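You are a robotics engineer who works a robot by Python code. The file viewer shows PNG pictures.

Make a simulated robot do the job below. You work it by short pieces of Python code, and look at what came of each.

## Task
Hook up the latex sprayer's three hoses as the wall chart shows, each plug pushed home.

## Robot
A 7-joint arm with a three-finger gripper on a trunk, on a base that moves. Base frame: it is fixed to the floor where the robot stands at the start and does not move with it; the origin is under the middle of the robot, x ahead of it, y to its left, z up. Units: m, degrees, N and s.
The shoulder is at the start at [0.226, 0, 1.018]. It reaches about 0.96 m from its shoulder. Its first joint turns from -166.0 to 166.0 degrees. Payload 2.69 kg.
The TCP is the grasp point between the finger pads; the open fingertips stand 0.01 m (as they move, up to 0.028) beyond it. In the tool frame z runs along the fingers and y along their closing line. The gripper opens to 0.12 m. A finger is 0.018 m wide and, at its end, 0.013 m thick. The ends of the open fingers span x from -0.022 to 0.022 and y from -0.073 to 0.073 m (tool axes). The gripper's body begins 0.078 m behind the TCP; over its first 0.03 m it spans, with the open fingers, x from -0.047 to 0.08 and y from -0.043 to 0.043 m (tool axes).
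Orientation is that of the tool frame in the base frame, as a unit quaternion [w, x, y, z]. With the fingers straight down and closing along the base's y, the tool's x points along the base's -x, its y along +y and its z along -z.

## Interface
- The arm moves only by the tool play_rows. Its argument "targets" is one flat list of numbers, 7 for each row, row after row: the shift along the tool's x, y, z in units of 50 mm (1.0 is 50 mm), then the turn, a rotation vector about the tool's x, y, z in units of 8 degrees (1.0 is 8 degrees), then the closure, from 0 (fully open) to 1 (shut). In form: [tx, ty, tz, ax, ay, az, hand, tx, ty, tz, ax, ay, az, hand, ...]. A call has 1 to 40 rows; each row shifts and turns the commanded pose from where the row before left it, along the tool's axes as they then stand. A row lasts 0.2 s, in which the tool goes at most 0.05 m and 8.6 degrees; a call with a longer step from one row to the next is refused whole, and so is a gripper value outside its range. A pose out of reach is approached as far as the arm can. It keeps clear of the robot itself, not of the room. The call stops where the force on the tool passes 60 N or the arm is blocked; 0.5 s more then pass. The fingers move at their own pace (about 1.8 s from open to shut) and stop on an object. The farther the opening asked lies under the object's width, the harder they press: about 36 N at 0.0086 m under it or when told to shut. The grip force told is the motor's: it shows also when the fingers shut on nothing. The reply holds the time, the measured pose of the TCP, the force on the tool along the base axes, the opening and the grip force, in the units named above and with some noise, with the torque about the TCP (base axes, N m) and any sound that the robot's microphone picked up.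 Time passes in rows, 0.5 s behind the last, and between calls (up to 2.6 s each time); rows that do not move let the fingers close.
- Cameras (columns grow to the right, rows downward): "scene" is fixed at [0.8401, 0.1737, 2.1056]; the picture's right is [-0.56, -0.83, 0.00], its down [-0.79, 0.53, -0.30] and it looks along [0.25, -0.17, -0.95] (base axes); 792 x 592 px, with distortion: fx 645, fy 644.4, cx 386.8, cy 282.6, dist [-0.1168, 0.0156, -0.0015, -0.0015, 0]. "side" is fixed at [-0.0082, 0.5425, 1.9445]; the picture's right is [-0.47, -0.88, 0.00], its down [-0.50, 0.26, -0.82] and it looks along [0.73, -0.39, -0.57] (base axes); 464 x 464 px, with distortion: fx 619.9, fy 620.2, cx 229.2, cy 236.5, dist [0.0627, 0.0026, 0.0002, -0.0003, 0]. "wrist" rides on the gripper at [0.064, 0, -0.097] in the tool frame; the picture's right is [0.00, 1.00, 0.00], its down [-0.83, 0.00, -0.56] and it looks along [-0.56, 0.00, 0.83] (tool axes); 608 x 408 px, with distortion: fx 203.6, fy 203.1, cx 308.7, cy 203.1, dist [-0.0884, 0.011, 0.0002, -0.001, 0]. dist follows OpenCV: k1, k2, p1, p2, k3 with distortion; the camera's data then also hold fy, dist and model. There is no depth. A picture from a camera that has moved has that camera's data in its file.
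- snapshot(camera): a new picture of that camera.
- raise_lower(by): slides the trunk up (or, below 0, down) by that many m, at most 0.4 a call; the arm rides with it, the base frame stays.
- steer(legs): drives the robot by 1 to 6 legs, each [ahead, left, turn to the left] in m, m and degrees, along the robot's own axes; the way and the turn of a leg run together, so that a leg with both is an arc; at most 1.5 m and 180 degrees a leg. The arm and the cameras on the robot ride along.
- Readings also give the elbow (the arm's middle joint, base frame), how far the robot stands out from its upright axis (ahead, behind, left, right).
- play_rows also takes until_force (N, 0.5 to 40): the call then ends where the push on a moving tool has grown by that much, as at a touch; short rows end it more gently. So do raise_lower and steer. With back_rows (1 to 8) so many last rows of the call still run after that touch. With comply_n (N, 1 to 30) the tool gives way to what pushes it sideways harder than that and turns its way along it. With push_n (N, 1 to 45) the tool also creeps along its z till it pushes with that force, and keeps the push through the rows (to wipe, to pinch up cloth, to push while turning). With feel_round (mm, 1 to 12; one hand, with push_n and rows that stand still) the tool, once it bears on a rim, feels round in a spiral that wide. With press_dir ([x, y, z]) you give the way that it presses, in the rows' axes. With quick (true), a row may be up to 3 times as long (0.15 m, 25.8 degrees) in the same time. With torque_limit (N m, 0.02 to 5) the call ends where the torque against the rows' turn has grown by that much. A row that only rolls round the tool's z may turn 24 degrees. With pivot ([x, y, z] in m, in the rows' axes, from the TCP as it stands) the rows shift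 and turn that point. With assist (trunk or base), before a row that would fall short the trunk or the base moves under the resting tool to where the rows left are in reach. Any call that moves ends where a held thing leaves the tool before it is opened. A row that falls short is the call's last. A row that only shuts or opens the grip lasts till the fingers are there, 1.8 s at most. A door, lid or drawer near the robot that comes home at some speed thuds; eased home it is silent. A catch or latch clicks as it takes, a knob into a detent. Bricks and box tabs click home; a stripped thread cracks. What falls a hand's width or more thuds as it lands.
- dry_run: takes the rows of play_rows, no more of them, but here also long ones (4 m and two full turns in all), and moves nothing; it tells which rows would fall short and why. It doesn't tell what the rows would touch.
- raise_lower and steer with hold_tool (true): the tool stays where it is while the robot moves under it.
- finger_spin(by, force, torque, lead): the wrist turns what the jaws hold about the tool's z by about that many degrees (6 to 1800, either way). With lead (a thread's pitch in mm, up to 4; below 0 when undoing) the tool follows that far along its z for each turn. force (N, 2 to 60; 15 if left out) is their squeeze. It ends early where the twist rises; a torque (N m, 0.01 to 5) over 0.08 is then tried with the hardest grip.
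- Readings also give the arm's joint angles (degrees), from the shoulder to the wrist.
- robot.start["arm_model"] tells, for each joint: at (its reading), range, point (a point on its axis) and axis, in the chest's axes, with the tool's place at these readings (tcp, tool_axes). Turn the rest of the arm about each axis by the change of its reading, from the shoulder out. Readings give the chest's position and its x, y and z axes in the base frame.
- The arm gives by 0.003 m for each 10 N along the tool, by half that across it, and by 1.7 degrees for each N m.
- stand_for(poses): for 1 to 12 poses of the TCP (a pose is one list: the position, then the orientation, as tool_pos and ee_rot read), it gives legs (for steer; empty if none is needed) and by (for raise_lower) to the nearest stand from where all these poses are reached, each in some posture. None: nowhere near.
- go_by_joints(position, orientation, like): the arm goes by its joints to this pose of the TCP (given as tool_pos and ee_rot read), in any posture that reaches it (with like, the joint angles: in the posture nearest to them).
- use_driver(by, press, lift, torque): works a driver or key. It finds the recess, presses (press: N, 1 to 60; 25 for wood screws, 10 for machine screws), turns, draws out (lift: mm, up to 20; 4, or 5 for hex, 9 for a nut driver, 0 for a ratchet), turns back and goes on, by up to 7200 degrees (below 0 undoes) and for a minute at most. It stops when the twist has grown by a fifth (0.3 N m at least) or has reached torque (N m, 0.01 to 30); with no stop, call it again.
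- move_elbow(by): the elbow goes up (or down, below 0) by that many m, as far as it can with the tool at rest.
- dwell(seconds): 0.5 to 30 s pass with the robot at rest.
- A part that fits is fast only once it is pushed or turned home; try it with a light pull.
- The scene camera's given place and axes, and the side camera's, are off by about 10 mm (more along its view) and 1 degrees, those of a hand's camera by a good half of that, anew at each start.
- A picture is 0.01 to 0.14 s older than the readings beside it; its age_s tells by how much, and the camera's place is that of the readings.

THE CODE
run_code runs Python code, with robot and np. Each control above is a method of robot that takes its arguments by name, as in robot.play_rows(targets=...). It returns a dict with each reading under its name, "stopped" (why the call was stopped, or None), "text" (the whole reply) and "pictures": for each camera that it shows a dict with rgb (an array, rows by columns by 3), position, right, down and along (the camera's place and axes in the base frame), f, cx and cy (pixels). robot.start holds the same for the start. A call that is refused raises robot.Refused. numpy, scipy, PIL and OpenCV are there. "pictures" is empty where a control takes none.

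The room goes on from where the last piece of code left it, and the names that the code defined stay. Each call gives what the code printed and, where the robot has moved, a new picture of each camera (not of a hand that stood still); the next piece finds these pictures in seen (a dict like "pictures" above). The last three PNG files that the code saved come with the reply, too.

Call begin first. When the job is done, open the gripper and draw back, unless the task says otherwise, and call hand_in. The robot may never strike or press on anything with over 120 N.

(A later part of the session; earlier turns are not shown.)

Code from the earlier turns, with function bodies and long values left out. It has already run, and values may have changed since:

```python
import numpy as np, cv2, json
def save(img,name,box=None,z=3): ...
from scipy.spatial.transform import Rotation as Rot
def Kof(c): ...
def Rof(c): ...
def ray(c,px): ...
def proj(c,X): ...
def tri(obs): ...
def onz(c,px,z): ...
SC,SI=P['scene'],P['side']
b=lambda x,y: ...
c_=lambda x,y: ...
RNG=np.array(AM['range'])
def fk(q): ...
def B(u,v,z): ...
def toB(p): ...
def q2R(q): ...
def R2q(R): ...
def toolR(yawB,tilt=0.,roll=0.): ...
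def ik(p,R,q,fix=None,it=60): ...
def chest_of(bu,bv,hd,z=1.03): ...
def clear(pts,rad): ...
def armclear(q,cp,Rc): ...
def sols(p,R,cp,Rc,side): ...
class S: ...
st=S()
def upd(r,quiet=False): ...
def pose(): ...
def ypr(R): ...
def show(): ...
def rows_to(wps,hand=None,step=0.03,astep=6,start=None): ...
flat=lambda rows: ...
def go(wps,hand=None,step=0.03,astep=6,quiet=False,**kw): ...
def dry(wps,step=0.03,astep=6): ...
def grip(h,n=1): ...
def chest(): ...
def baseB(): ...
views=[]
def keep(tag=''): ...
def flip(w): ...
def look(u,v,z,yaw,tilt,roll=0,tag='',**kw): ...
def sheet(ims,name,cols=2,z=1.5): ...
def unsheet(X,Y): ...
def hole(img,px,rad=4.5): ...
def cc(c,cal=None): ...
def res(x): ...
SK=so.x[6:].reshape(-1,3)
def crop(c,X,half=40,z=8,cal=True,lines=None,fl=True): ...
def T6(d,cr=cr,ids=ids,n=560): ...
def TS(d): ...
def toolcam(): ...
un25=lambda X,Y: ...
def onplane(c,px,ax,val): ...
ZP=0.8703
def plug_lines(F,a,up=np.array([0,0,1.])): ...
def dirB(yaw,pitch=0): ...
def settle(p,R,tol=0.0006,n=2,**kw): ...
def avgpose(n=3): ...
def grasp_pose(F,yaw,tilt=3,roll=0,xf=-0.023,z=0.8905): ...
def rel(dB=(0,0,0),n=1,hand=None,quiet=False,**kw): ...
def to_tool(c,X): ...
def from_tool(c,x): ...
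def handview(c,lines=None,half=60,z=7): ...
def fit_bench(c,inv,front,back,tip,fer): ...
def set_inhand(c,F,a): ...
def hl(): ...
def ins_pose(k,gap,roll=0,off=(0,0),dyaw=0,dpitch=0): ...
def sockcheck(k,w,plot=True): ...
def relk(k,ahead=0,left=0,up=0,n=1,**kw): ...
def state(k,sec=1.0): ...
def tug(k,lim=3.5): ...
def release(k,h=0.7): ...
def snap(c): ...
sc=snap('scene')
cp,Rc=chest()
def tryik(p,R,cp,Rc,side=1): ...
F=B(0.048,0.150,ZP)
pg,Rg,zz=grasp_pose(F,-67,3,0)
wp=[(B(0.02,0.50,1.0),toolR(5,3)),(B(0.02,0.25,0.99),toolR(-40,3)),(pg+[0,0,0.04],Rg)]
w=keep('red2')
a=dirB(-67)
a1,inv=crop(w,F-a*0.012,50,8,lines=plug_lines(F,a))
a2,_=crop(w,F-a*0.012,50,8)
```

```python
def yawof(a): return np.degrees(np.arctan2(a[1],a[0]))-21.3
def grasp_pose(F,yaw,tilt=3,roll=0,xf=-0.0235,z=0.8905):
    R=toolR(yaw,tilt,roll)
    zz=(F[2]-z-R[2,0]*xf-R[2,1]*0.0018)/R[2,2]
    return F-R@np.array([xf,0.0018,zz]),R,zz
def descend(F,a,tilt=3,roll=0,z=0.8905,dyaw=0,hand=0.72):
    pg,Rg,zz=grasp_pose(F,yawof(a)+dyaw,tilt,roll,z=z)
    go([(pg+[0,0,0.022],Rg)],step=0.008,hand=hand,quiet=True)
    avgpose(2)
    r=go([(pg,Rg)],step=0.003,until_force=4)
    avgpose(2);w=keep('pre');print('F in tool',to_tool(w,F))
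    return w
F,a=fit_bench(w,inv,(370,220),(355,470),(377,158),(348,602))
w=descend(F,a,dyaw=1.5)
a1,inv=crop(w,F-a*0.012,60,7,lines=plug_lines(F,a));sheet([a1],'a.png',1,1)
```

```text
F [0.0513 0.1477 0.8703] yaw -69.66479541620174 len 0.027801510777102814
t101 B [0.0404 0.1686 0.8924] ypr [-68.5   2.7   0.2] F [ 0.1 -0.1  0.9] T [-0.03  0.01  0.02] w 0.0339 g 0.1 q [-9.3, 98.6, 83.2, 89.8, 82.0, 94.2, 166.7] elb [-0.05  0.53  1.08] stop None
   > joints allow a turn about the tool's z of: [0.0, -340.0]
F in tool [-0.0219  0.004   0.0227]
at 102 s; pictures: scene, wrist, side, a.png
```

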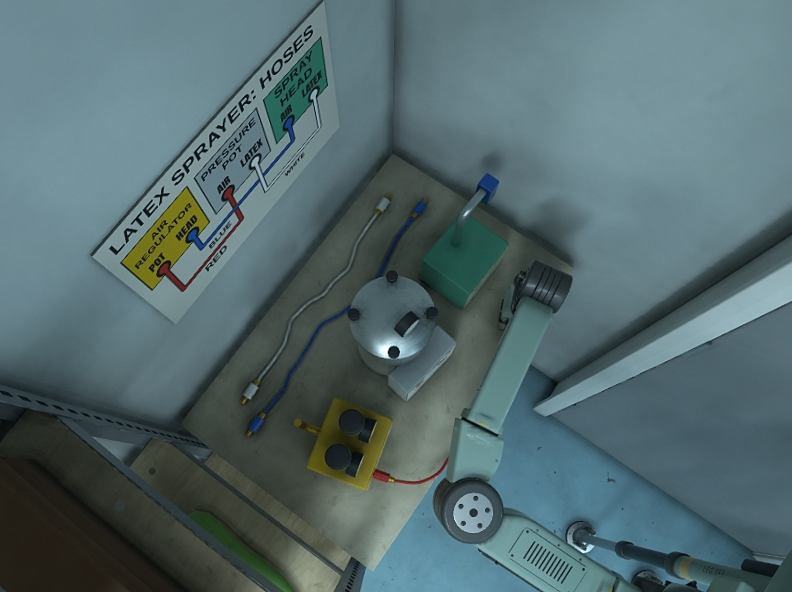

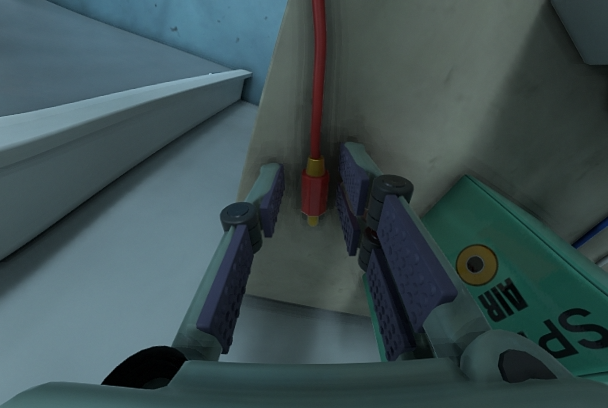

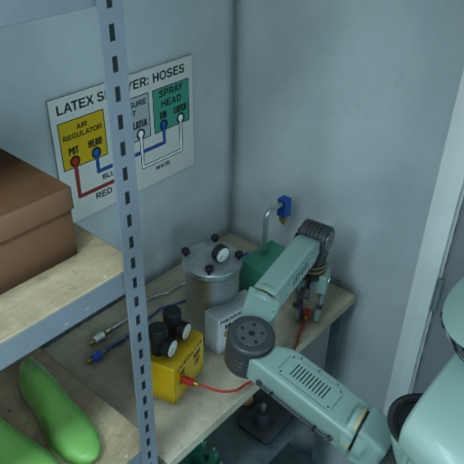

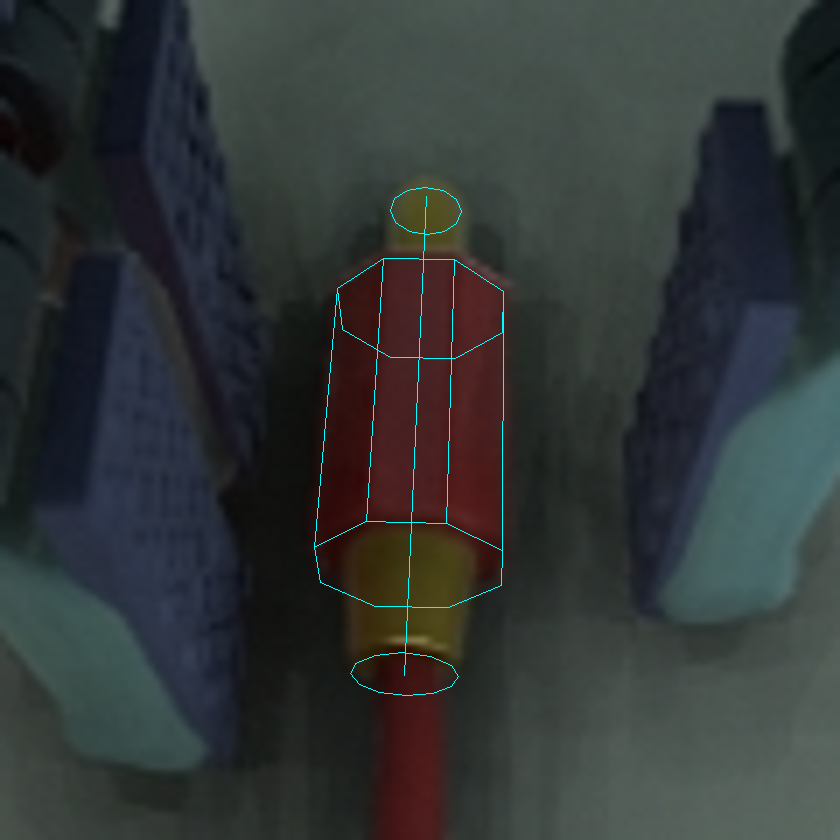

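```python
def relt(d,n=1,hand=None,quiet=False,**kw):
    if hand is not None: st.hand=hand
    return upd(robot.play_rows(targets=(list(map(float,np.array(d)/n/0.05))+[0,0,0,st.hand])*n,**kw),quiet)
def close_and_look():
    grip(0.84);grip(1.0,2);avgpose(2)
    wc=keep('closed');p,R=pose()
    global inv
    a1,inv=handview(wc);a2,_=handview(wc,hl());sheet([a1,a2],'a.png',2,1);return wc
relt((0,0.002,0.001))
wc=close_and_look()
```

```text
t103 B [0.0425 0.1699 0.8912] ypr [-68.5   2.7  -0.1] F [-0.3  0.4 -0.3] T [0. 0. 0.] w 0.0339 g 0.1 q [-9.2, 98.6, 83.3, 89.4, 82.1, 94.1, 167.0] elb [-0.05  0.52  1.08] stop None
   > joints allow a turn about the tool's z of: [0.0, -340.0]
t104 B [0.0425 0.17   0.8913] ypr [-68.5   2.5   0.1] F [ 0.  -0.5  0. ] T [-0.02  0.01  0.  ] w 0.0185 g 0.2 q [-9.2, 98.5, 83.3, 89.4, 82.1, 94.1, 167.1] elb [-0.05  0.52  1.08] stop None
   > mean force: [0.19, -0.36, 0.07]
   > joints allow a turn about the tool's z of: [0.0, -340.0]
t104 B [0.0425 0.17   0.8913] ypr [-68.5   2.5   0.1] F [ 0.2 -0.2  0.9] T [0.   0.03 0.  ] w 0.0168 g 35.7 q [-9.2, 98.6, 83.3, 89.4, 82.1, 94.1, 167.0] elb [-0.05  0.52  1.08] stop None
   > mean force: [0.03, -0.06, 0.39]
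   > joints allow a turn about the tool's z of: [0.0, -340.0]
at 106 s; pictures: scene, wrist, side, a.png
```

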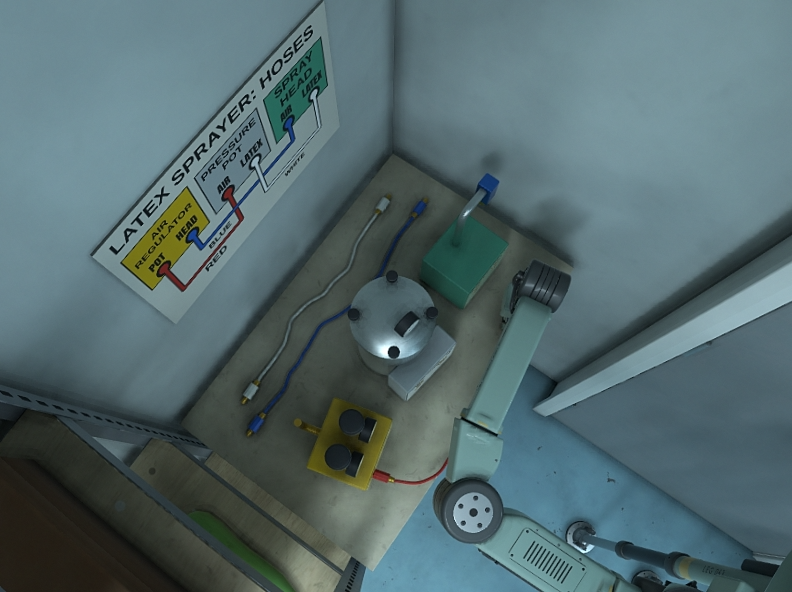

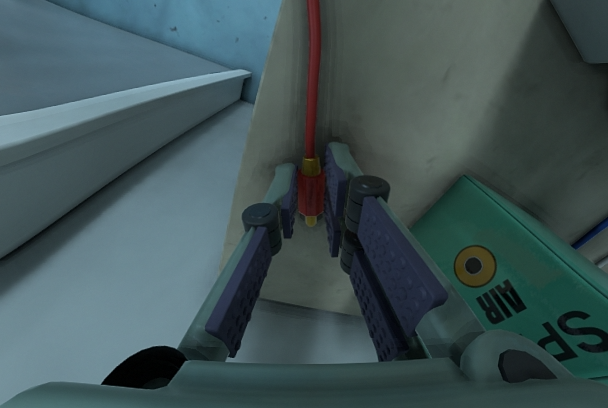

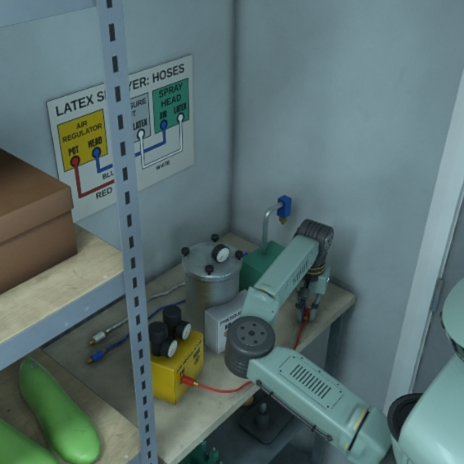

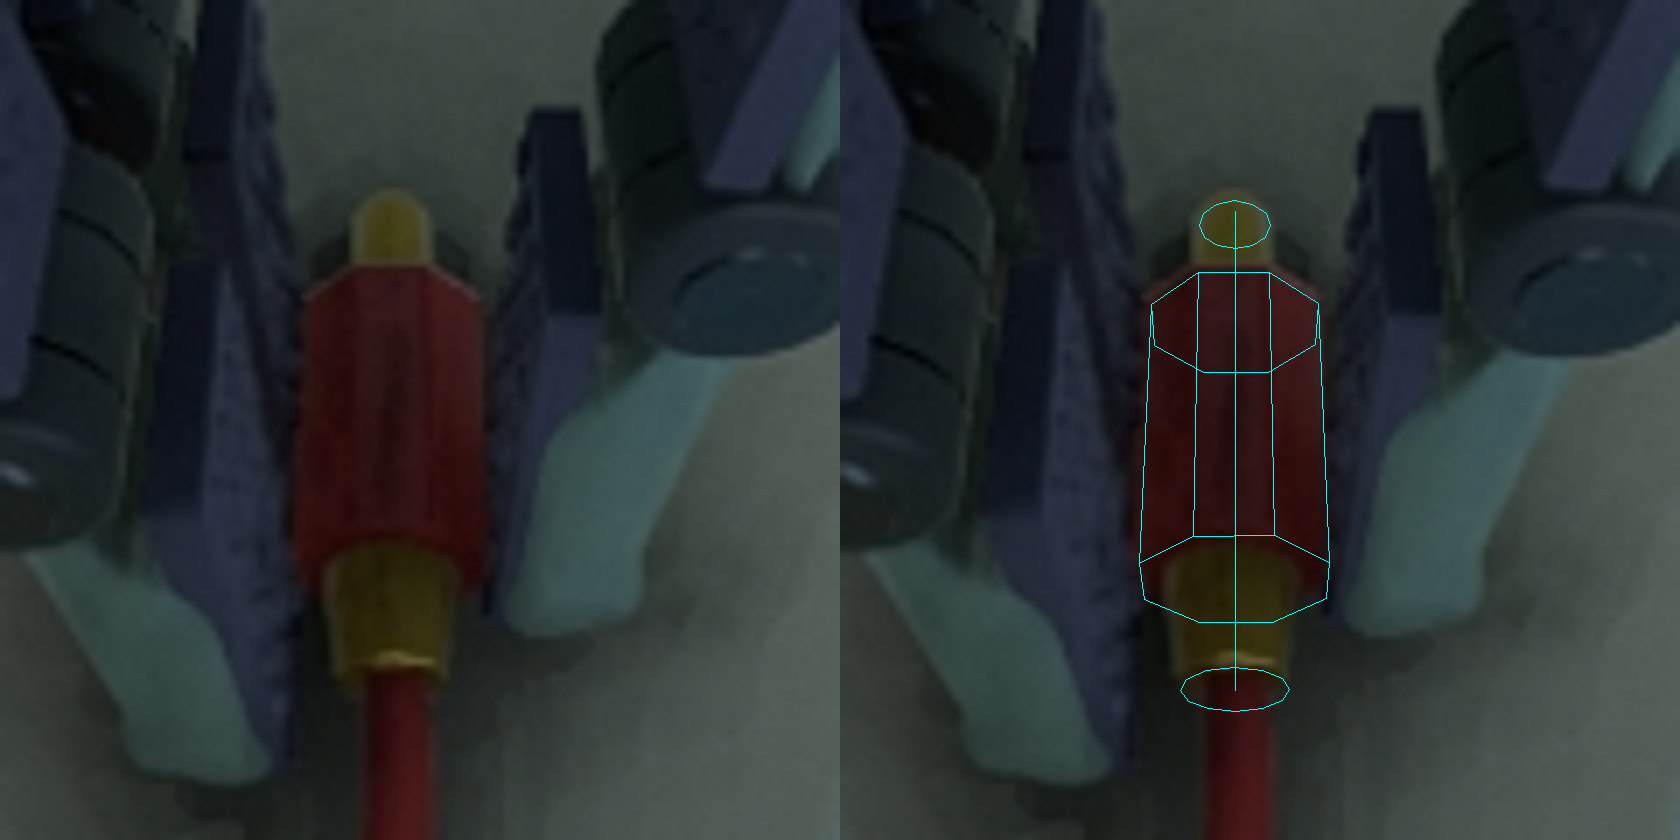

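```python
Fh,ah=fit_bench(wc,inv,(392,263),(392,530),(392,215),(392,683));set_inhand(wc,Fh,ah)
pi_,Ri=ins_pose(3,0.035)
rel((0,0.005,0.04),4,quiet=True)
go([(B(0.03,0.25,0.95),toolR(-50,3)),(B(0.04,0.39,0.945),toolR(-12,3)),(pi_,Ri)],step=0.012,astep=4)
state(3);w=keep('s3pre');sockcheck(3,w)
sheet([handview(w,hl(),70,6)[0],handview(w,None,70,6)[0]],'a.png',2,1)
```

```text
F [0.0505 0.1476 0.8703] yaw -68.13706437497602 len 0.028045952841008224
in hand [-0.0215  0.002   0.0211] [-0.9989  0.0072  0.0457]
t112 B [0.0631 0.3989 0.9336] ypr [-8.7  2.6 -0.2] F [ 0.1 -0.5 -0.5] T [-0.03 -0.01  0.04] w 0.0168 g 36.0 q [-42.1, 104.0, 78.4, 105.2, 75.4, 95.6, 123.1] elb [-0.12  0.71  1.11] stop None
   > joints allow a turn about the tool's z of: [50.0, -300.0]
gap 0.0356 left -0.0003 up -0.0027 | force along 0.2 left 0.0 up -0.5 | w 0.0168
px pred [310.3338 245.3791] seen [310.2 246.9] r 4.9 | seen-model [-0.     -0.0001  0.0016]
tip->seen socket: ahead 0.0200 left -0.0000 up 0.0037 | model: left 0.0001 up 0.0021 | yaw err 0.4 pitch 0.1
at 113 s; pictures: scene, wrist, side, a.png
```

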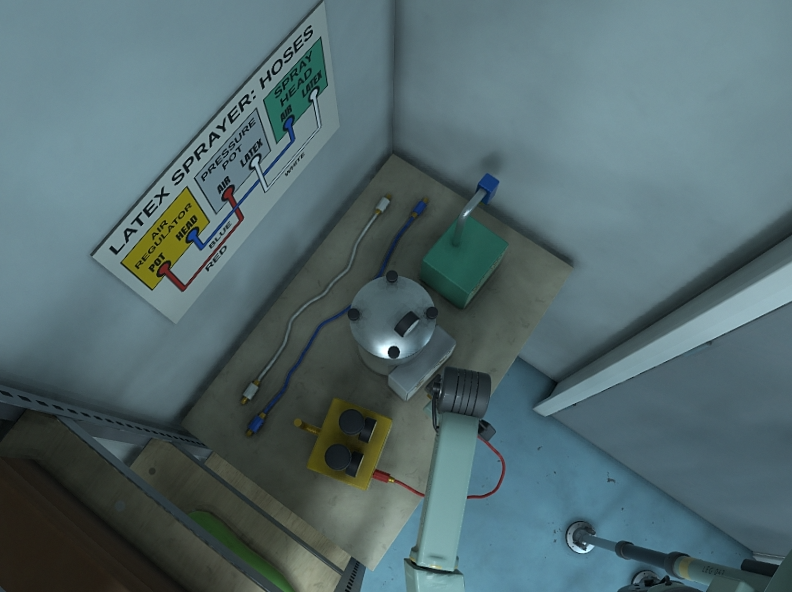

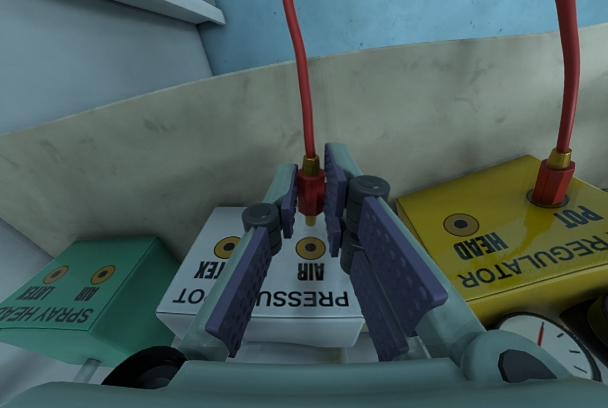

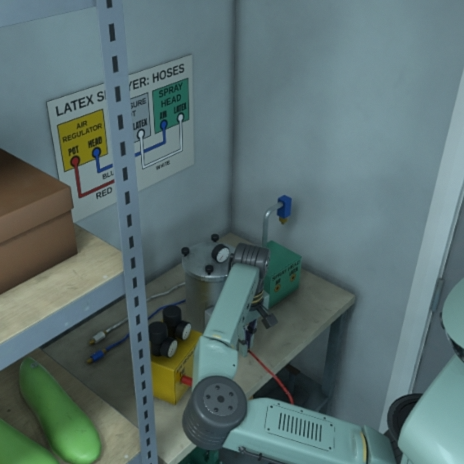

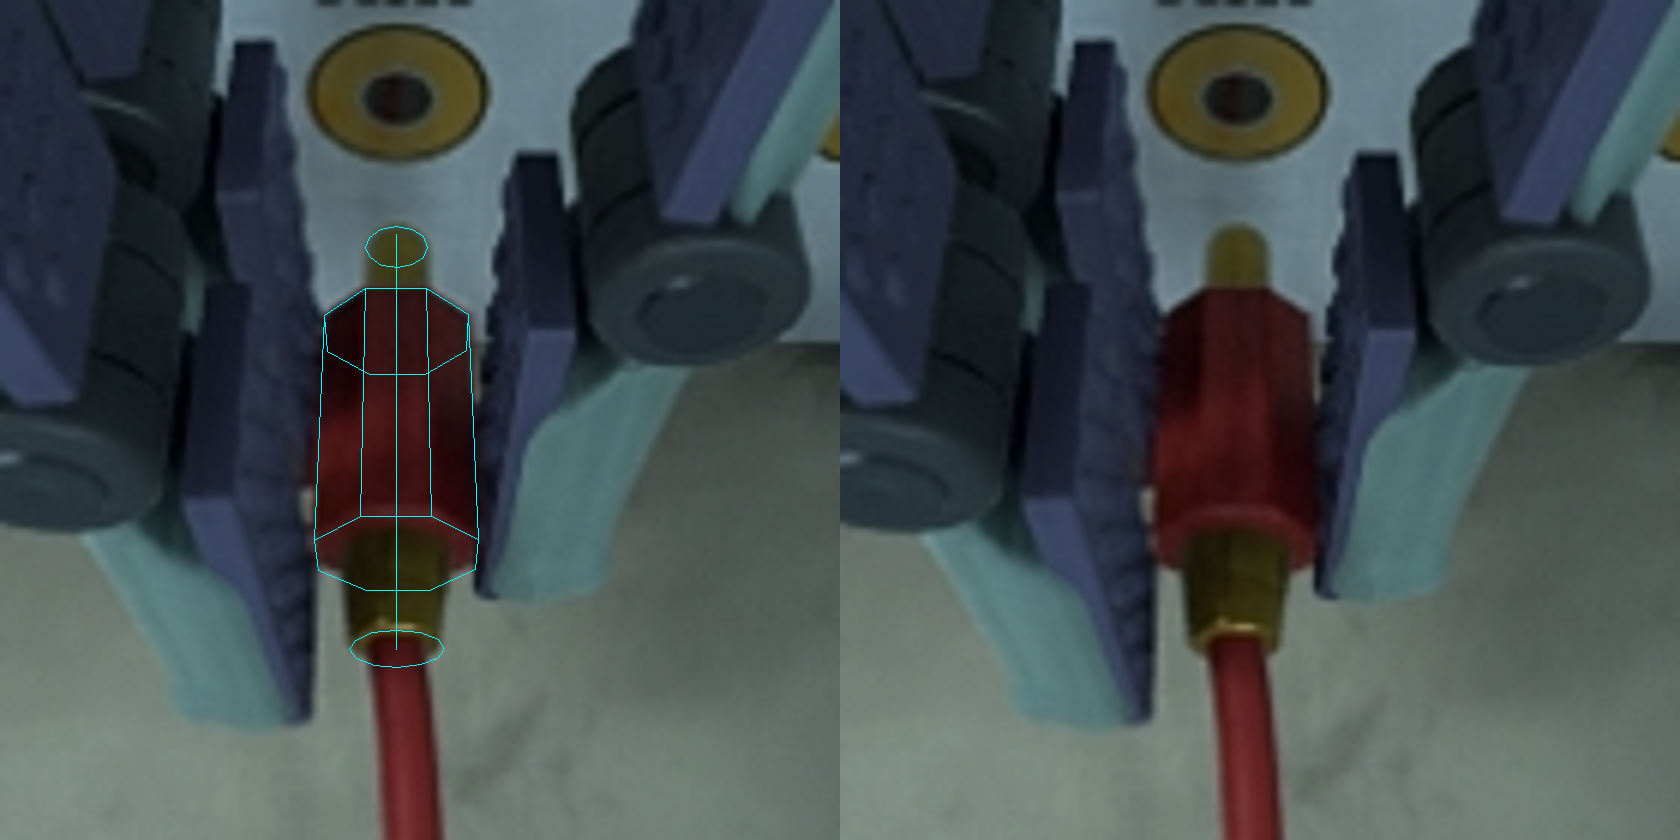

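```python
relk(3,0.015,0,0.0025,4,quiet=True)
state(3);w=keep('s3near');sockcheck(3,w);i1=handview(w,None,70,6)[0]
r=relk(3,0.022,0,0,22,until_force=6)
state(3);w=keep('s3in');sheet([i1,handview(w,None,70,6)[0]],'a.png',2,1)
```

```text
gap 0.0209 left 0.0005 up 0.0002 | force along -0.1 left -0.2 up -0.3 | w 0.0168
px pred [310.0905 228.8372] seen [309.4 231.1] r 5.0 | seen-model [-0.0001 -0.0005  0.0024]
tip->seen socket: ahead 0.0050 left -0.0008 up 0.0018 | model: left -0.0002 up -0.0006 | yaw err 0.4 pitch 0.1
t119 B [0.0928 0.3947 0.9375] ypr [-8.9  2.4 -0.1] F [ 1.9 -0.7  0.2] T [-0.   -0.01  0.01] w 0.0168 g 35.5 q [-38.8, 104.1, 79.6, 98.4, 76.2, 96.3, 126.8] elb [-0.11  0.69  1.11] stop stopped in row 20: the force on the tool changed by as much as was asked; the commanded pose now lies on the row's line, as far along as the tool got
   > joints allow a turn about the tool's z of: [40.0, -300.0]
   > stopped in row 20: the force on the tool changed by as much as was asked; the commanded pose now lies on the row's line, as far along as the tool got
gap 0.0053 left 0.0001 up 0.0006 | force along 1.7 left -0.1 up -0.0 | w 0.0168
at 120 s; pictures: scene, wrist, side, a.png
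```

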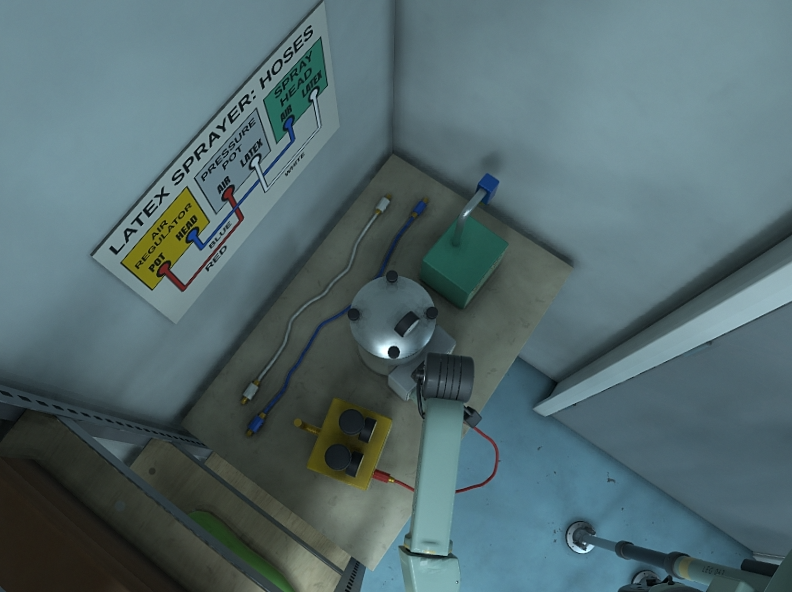

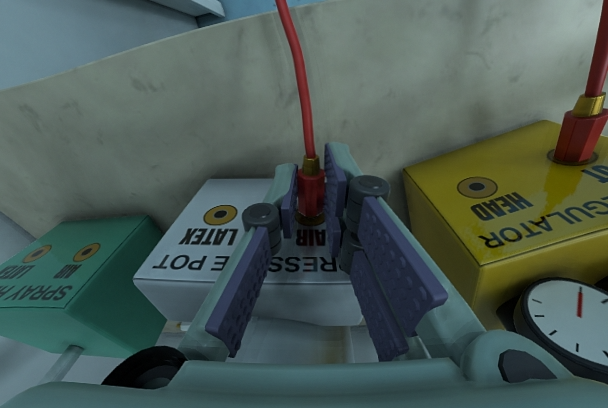

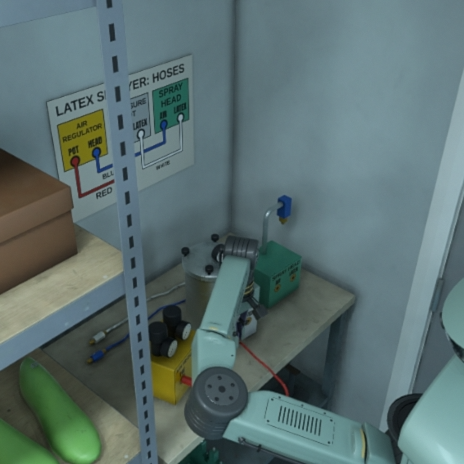

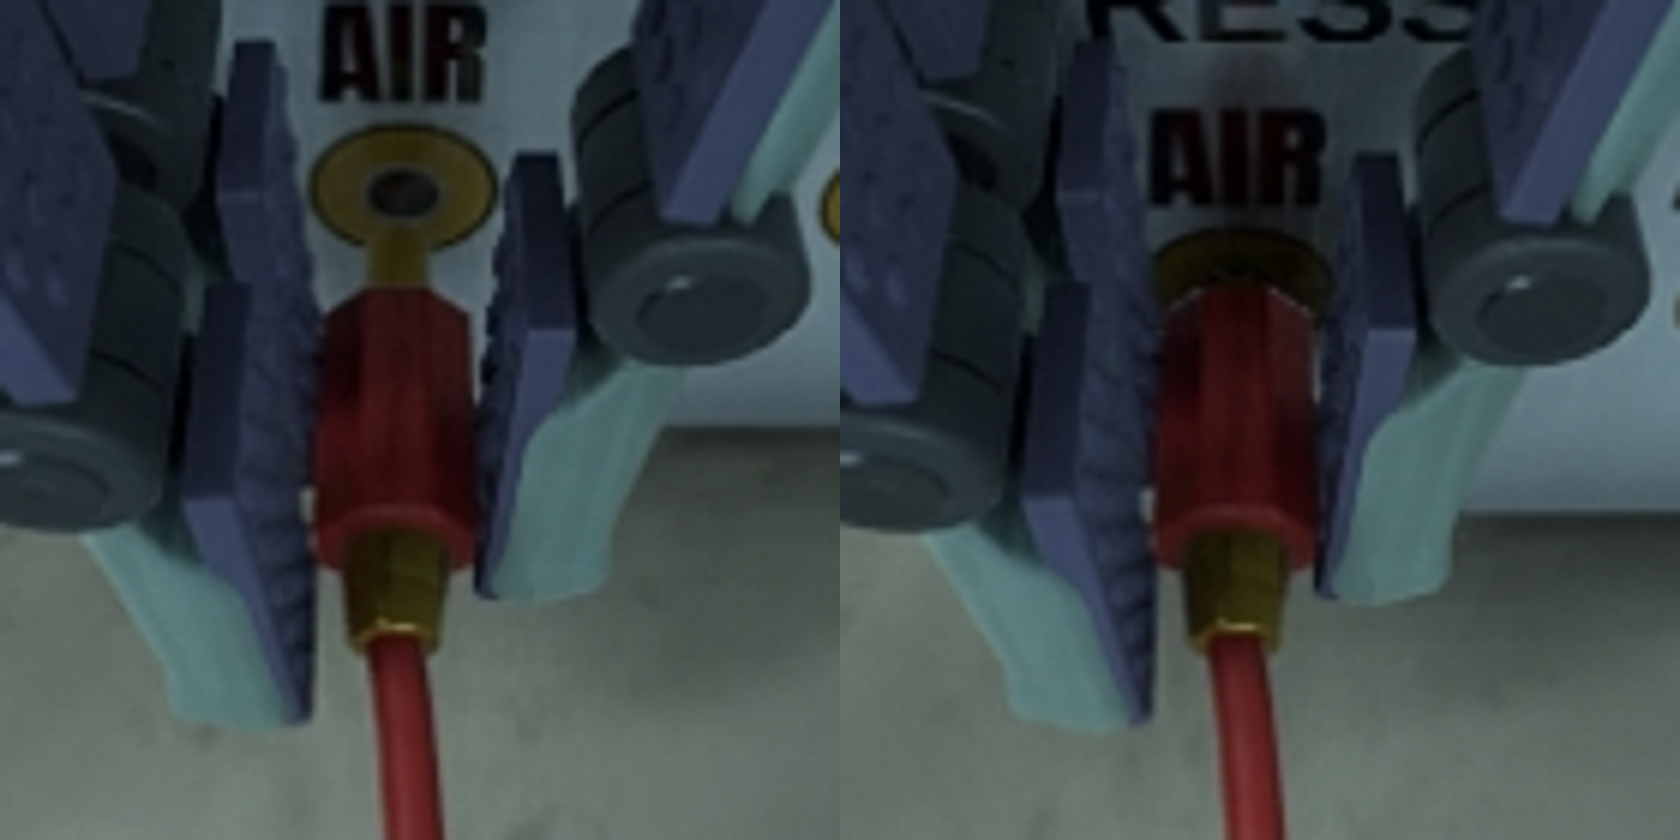

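```python
r=relk(3,0.011,0,0,22,until_force=25)
state(3);w=keep('s3home');sheet([handview(w,None,70,6)[0]],'a.png',1,1)
```

```text
t125 B [0.0996 0.3951 0.9378] ypr [-9.2  2.  -0.4] F [-12.5  -0.3  -0.2] T [ 0.01  0.24 -0.01] w 0.0168 g 35.9 q [-38.0, 103.9, 79.9, 96.6, 76.2, 96.6, 128.2] elb [-0.11  0.69  1.11] stop None
   > joints allow a turn about the tool's z of: [40.0, -300.0]
   > heard: snap
gap -0.0012 left 0.0012 up 0.0008 | force along -12.5 left -1.8 up 0.1 | w 0.0168
at 126 s; pictures: scene, wrist, side, a.png
```

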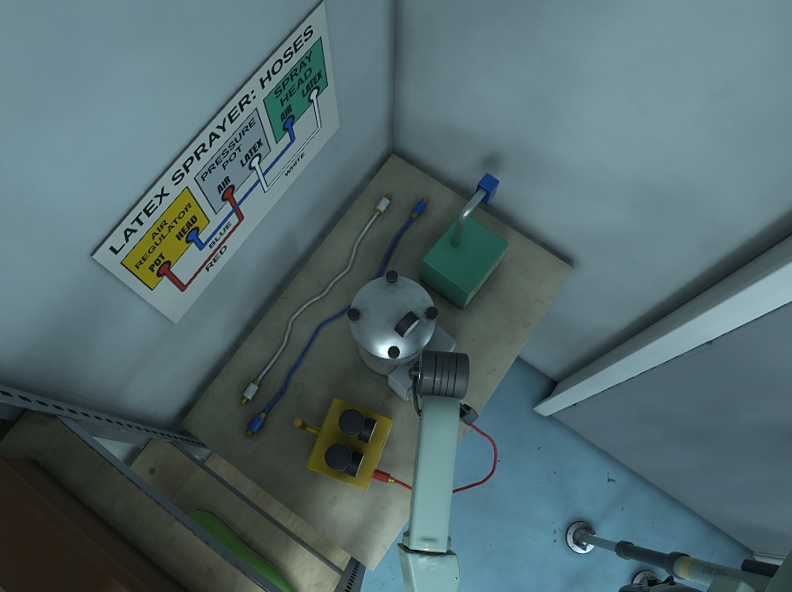

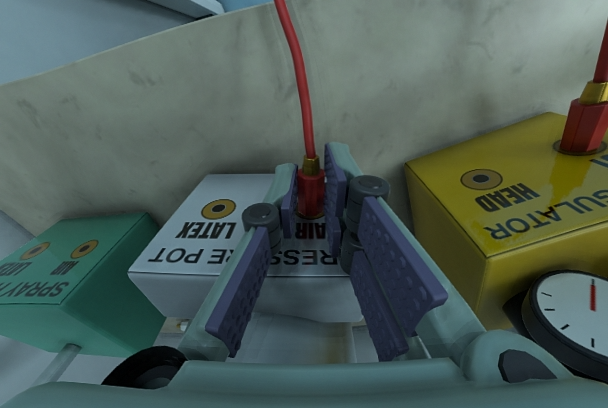

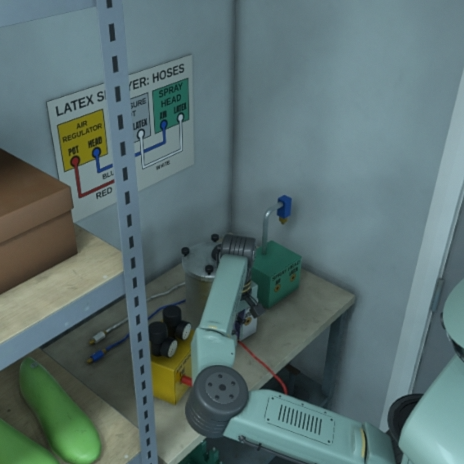

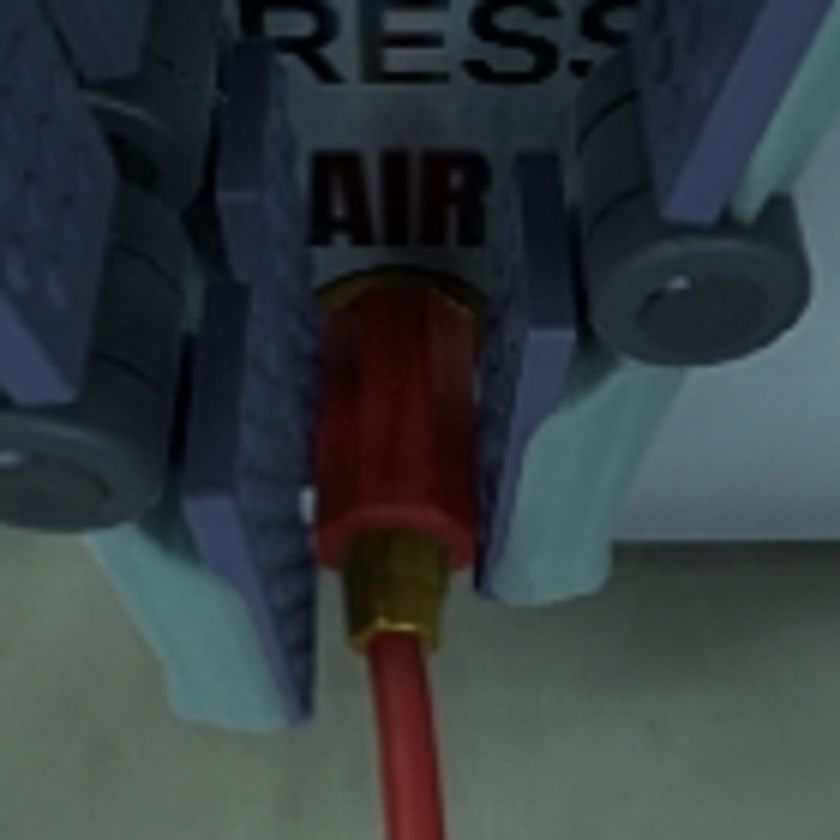

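```python
def finish(k):
    relk(k,-0.003,0,0,3,quiet=True)
    g,f=tug(k,4.5)
    relk(k,0.0035,0,0,4,quiet=True)
    if 'heard' in st.r['text']: show()
    g2,f=state(k)
    if g<0.001 and g2<0.001:
        release(k);return True
    print('NOT FAST');return False
finish(3)
w=keep('s3done');save(flip(w),'a.png',None,2.5)
```

```text
gap -0.0013 left 0.0012 up 0.0007 | force along -2.7 left -2.3 up -0.3 | w 0.0168
gap -0.0012 left 0.0012 up 0.0006 | force along 1.3 left -2.7 up -0.3 | w 0.0168
gap -0.0012 left 0.0012 up 0.0006 | force along 1.5 left -2.7 up -0.4 | w 0.0168
gap -0.0012 left 0.0011 up 0.0007 | force along 3.6 left -1.7 up 0.1 | w 0.0168
gap -0.0012 left 0.0010 up 0.0007 | force along 5.5 left -3.0 up -0.7 | w 0.0168
gap -0.0012 left 0.0012 up 0.0008 | force along -6.4 left -1.0 up -0.1 | w 0.0168
t134 B [0.0994 0.3951 0.9377] ypr [-9.1  2.3 -0.2] F [-0.3 -0.2  0.4] T [ 0.01 -0.01  0.  ] w 0.0359 g 0.1 q [-38.2, 104.0, 79.8, 97.1, 76.4, 96.4, 127.8] elb [-0.11  0.69  1.11] stop None
   > mean force: [-0.16, -0.31, -0.08]
   > joints allow a turn about the tool's z of: [40.0, -300.0]
t136 B [0.0844 0.3973 0.9829] ypr [-9.1  2.4 -0.4] F [0.4 0.1 0.3] T [0.   0.01 0.02] w 0.0359 g 0.1 q [-39.4, 107.2, 75.6, 97.2, 72.5, 99.8, 127.2] elb [-0.12  0.7   1.13] stop None
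   > joints allow a turn about the tool's z of: [40.0, -300.0]
at 136 s; pictures: scene, wrist, side, a.png
```

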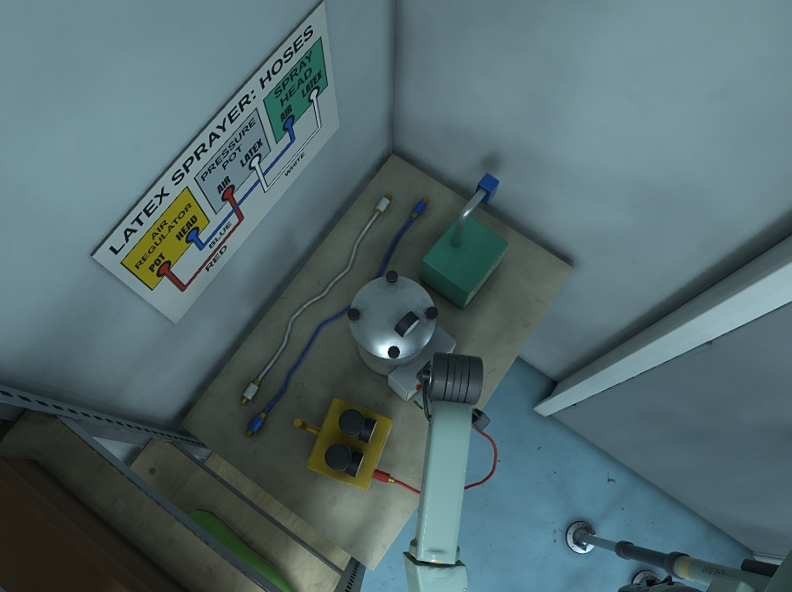

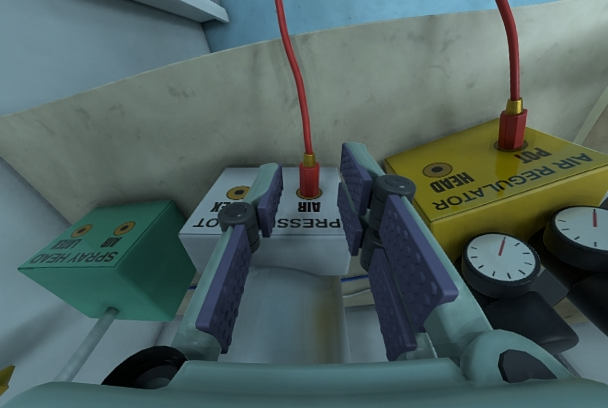

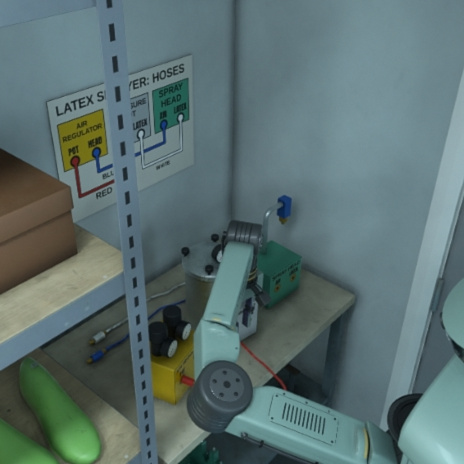

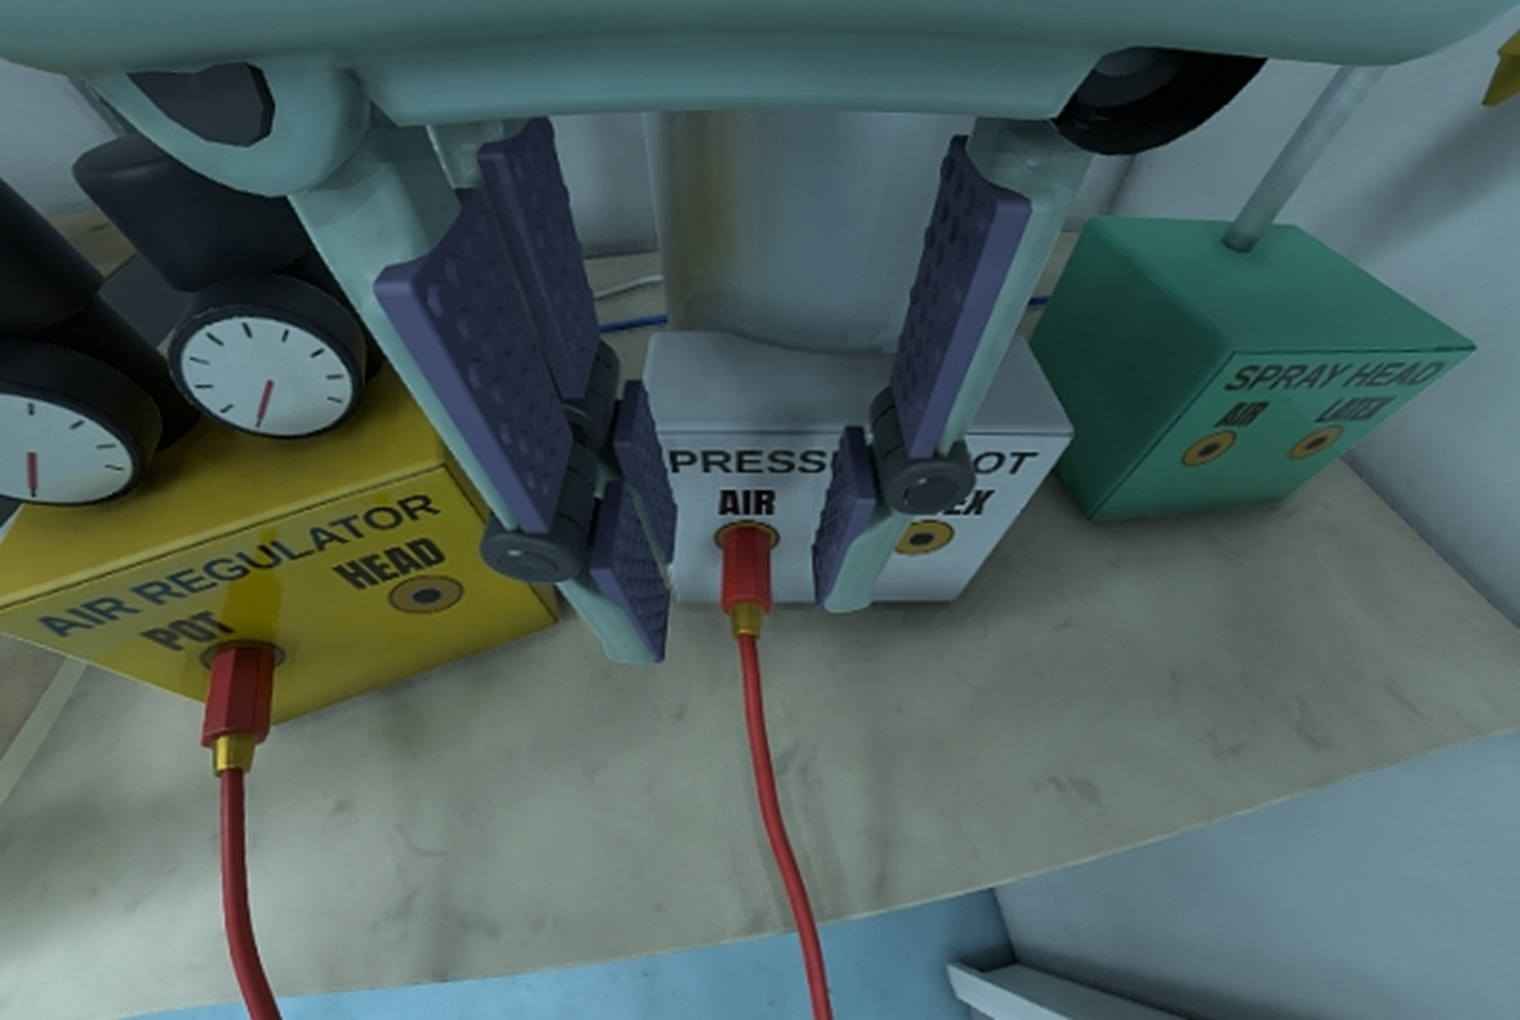

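```python
# post and pipe from earlier views
print('post',[toB(onz(cc(views[2]['c']),unsheet(*p),z)) for p,z in [((1083,392),0.86)]])
X,e=tri([(cc(views[11]['c']),un25(728,405)),(cc(views[12]['c']),un25(752,336))]);print(toB(X),e)
def Rlean(yaw,tilt,lean,dirdeg=0):
    "toolR, then swing the fingers toward bench direction dirdeg by lean"
    d=dirB(dirdeg);ax=np.cross([0,0,-1.],d)
    return Rot.from_rotvec(ax*np.radians(lean)).as_matrix()@toolR(yaw,tilt)
def best(p,R,cp,Rc,side=1):
    pl=Rc.T@(p-cp);Rl=Rc.T@R;out=[]
    for seed in (np.array(st.r['joint angles']),np.array([-10,115,110,60,60,80,60.]),np.array([0,120,40,70,0,20,20.])):
        q=seed.copy()
        for j3 in np.arange(10,147,8):
            q[2]=j3;q2,ok=ik(pl,Rl,q,fix=2,it=30)
            if ok:
                q=q2.copy();q2=(q2+180)%360-180;m=np.minimum(q2-RNG[:,0],RNG[:,1]-q2).min()
                if m>0: out.append((np.round(q2),round(m),armclear(q2,cp,Rc),toB(cp+Rc@fk(q2)[2][3]).round(2)))
    if not out: return None
    return max(out,key=lambda r:min(r[1]/150,r[2][0])),min(r[2] for r in out)
tests={'bl':(B(0.338,0.612,0.891),Rlean(90,3,0)),'wh':(B(0.385,0.57,0.891),Rlean(90,3,0)),'over':(B(0.17,0.57,1.12),Rlean(80,3,30)),'over2':(B(0.33,0.59,1.08),Rlean(90,3,15)),
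'lift1':(B(0.34,0.56,1.2),Rlean(90,25,35)),'lift2':(B(0.34,0.50,1.4),Rlean(90,55,70)),'top':(B(0.32,0.48,1.6),toolR(10,110)),'top2':(B(0.2,0.48,1.68),toolR(10,120)),'top3':(B(0.03,0.3,1.68),toolR(-15,120))}
for stn in [(-0.5,0.46,-20),(-0.47,0.46,-20),(-0.48,0.46,0)]:
    cp,Rc=chest_of(*stn);print(stn)
    for k,(p,R) in tests.items(): print('  ',k,best(p,R,cp,Rc))
```

```text
post [array([0.0014, 0.7069, 0.86  ])]
[0.0409 0.7132 0.8598] [0.0019457696427845074, 0.0019457696427845]
(-0.5, 0.46, -20)
   bl ((array([-60., 118., 130.,  56.,  47.,  78.,  89.]), 6, (0.034, 'regtop'), array([-0.02,  0.58,  1.18])), (-0.051, 'regtop'))
   wh ((array([-49., 111., 130.,  39.,  49.,  84.,  90.]), 13, (0.02, 'back'), array([0.02, 0.53, 1.14])), (-0.055, 'regtop'))
   over ((array([-107.,  111.,   58.,  108.,   77.,   87.,   69.]), 13, (0.066, 'shelf'), array([-0.24,  0.71,  1.17])), (0.037, 'shelf'))
   over2 ((array([-74., 115.,  82.,  62.,  77.,  94.,  77.]), 9, (0.055, 'shelf'), array([-0.07,  0.62,  1.19])), (0.044, 'shelf'))
   lift1 ((array([-70., 115.,  66.,  74., 111., 100.,  62.]), 9, (0.067, 'shelf'), array([-0.06,  0.61,  1.19])), (0.064, 'shelf'))
   lift2 ((array([ -33.,  105.,   34.,   61., -158.,  107.,   72.]), 6, (0.046, 'pot'), array([0.05, 0.44, 1.15])), (0.024, 'pot'))
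   top ((array([-59., 115.,  34.,  70., 152.,  59., 147.]), 9, (0.102, 'shelf'), array([-0.03,  0.57,  1.21])), (0.093, 'shelf'))
   top2 ((array([-55., 116.,  18.,  77., 159.,  65., 157.]), 5, (0.116, 'shelf'), array([-0.03,  0.55,  1.22])), (0.093, 'shelf'))
   top3 ((array([-39., 123.,  10.,  93., 152.,  86., 152.]), 1, (0.161, 'pot'), array([-0.02,  0.47,  1.25])), (0.161, 'pot'))
(-0.47, 0.46, -20)
   bl ((array([-68., 119., 122.,  66.,  53.,  77.,  84.]), 5, (0.038, 'regtop'), array([-0.02,  0.6 ,  1.19])), (-0.05, 'regtop'))
   wh ((array([-60., 111., 114.,  54.,  62.,  85.,  82.]), 13, (0.02, 'back'), array([0.02, 0.58, 1.14])), (-0.055, 'regtop'))
   over ((array([-115.,  115.,   58.,  112.,   71.,   81.,   71.]), 9, (0.072, 'shelf'), array([-0.26,  0.7 ,  1.2 ])), (0.032, 'shelf'))
   over2 ((array([-80., 117.,  82.,  71.,  73.,  92.,  75.]), 7, (0.04, 'shelf'), array([-0.07,  0.64,  1.2 ])), (0.021, 'shelf'))
   lift1 ((array([-76., 117.,  66.,  81., 105., 100.,  58.]), 7, (0.05, 'shelf'), array([-0.06,  0.63,  1.21])), (0.043, 'shelf'))
   lift2 ((array([ -36.,  104.,   34.,   69., -159.,  112.,   74.]), 3, (0.021, 'pot'), array([0.08, 0.46, 1.15])), (-0.011, 'pot'))
   top ((array([-56., 111.,  26.,  76., 156.,  66., 152.]), 8, (0.107, 'shelf'), array([0.01, 0.56, 1.19])), (0.074, 'shelf'))
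   top2 ((array([-60., 117.,  18.,  81., 156.,  68., 154.]), 7, (0.097, 'shelf'), array([-0.02,  0.57,  1.22])), (0.075, 'shelf'))
   top3 None
(-0.48, 0.46, 0)
   bl ((array([-44., 122., 122.,  74.,  51.,  74.,  75.]), 2, (0.009, 'shelf'), array([-0.01,  0.66,  1.21])), (-0.046, 'shelf'))
   wh ((array([-39., 109., 106.,  62.,  68.,  87.,  70.]), 15, (0.02, 'back'), array([0.03, 0.65, 1.14])), (-0.055, 'regtop'))
   over ((array([-80., 106.,  50., 117.,  80.,  96.,  55.]), 18, (0.015, 'shelf'), array([-0.17,  0.79,  1.15])), (-0.014, 'shelf'))
   over2 ((array([-57., 119.,  82.,  78.,  71.,  91.,  65.]), 5, (-0.016, 'shelf'), array([-0.06,  0.7 ,  1.21])), (-0.044, 'shelf'))
   lift1 ((array([-44., 110.,  58.,  83., 117., 113.,  54.]), 2, (-0.002, 'shelf'), array([0.  , 0.67, 1.17])), (-0.004, 'shelf'))
   lift2 ((array([  -5.,  105.,   34.,   65., -151.,  115.,   74.]), 0, (0.02, 'pot'), array([0.09, 0.47, 1.15])), (-0.007, 'pot'))
   top ((array([-25., 111.,  26.,  77., -13., -72., -28.]), 13, (0.087, 'shelf'), array([0.05, 0.58, 1.19])), (0.03, 'shelf'))
   top2 ((array([-12., 115.,  10.,  82.,  -1., -76., -11.]), 9, (0.102, 'pot'), array([0.05, 0.52, 1.21])), (0.042, 'shelf'))
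   top3 ((array([ 21., 122.,  10.,  92.,   5., -94.,  -7.]), 2, (0.13, 'pot'), array([0.01, 0.35, 1.25])), (0.13, 'pot'))
at 136 s; pictures: none, as the robot has not moved
```

```python
def clr():
    cp,Rc=chest();return armclear(np.array(st.r['joint angles']),cp,Rc)
def gosafe(wps,hand=None,step=0.02,astep=5,chunk=5,lim=0.02,fl=8):
    rows=rows_to(wps,hand,step,astep)
    if hand is not None: st.hand=hand
    for i in range(0,len(rows),chunk):
        r=upd(robot.play_rows(targets=flat(rows[i:i+chunk])),True);c=clr();p,R=pose()
        print('  ',toB(p).round(3),np.round(r['joint angles']),'elb',toB(r['elbow']).round(2),c,'F',np.round(np.linalg.norm(r['force']),1))
        if r['stopped'] or c[0]<lim or np.linalg.norm(r['force'])>fl or 'heard' in r['text']: print('HALT');show();return False
    return True
gosafe([(B(0.04,0.41,1.05),toolR(0,10)),(B(0.04,0.45,1.12),Rlean(50,3,30))])
r=upd(robot.raise_lower(by=min(0.015,st.r['trunk travel left (down, up)'][1])));print(r['trunk travel left (down, up)'])
def steer_to(u,v,hd,**kw):
    "turn first, then a straight leg"
    (bu,bv),h=baseB();t=np.radians(hd);d=np.array([u-bu,v-bv])
    legs=[[0,0,float(hd-h)]] if abs(hd-h)>1 else []
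    if not legs: t=np.radians(h)
    legs.append([float(d@[np.cos(t),np.sin(t)]),float(d@[-np.sin(t),np.cos(t)]),0])
    r=upd(robot.steer(legs=legs,**kw));print('base',baseB(),clr());return r
steer_to(-0.495,0.465,-20,hold_tool=True)
```

```text
[0.037 0.411 1.049] [-47. 114.  66. 106.  70. 100. 113.] elb [-0.16  0.72  1.18] (0.078, 'shelf') F 0.7
   [0.036 0.426 1.082] [-53. 114.  60. 112.  74.  97.  91.] elb [-0.19  0.74  1.18] (0.095, 'shelf') F 0.3
   [0.037 0.447 1.115] [-57. 114.  54. 115.  81.  98.  68.] elb [-0.21  0.75  1.19] (0.111, 'shelf') F 0.7
   [0.037 0.45  1.121] [-58. 115.  54. 116.  82.  98.  62.] elb [-0.21  0.76  1.2 ] (0.118, 'shelf') F 0.4
t142 B [0.0369 0.4496 1.1353] ypr [ 46.1  23.4 -22.8] F [-0.  -0.1  0.9] T [-0.03  0.01  0.03] w 0.0359 g 0.1 q [-57.4, 115.4, 53.7, 115.8, 81.4, 98.1, 62.8] elb [-0.21  0.76  1.21] stop None
[-0.613, 0.001]
t148 B [0.0363 0.4505 1.1363] ypr [ 45.9  23.4 -22.9] F [ 0.7 -1.3  0.3] T [ 0.03  0.01 -0.01] w 0.0359 g 0.0 q [-96.2, 100.1, 32.4, 131.9, 71.7, 110.3, 67.9] elb [-0.18  0.73  1.13] stop None
base (array([-0.4939,  0.4647]), -20.1) (0.104, 'shelf')
at 148 s; pictures: scene, wrist, side
```

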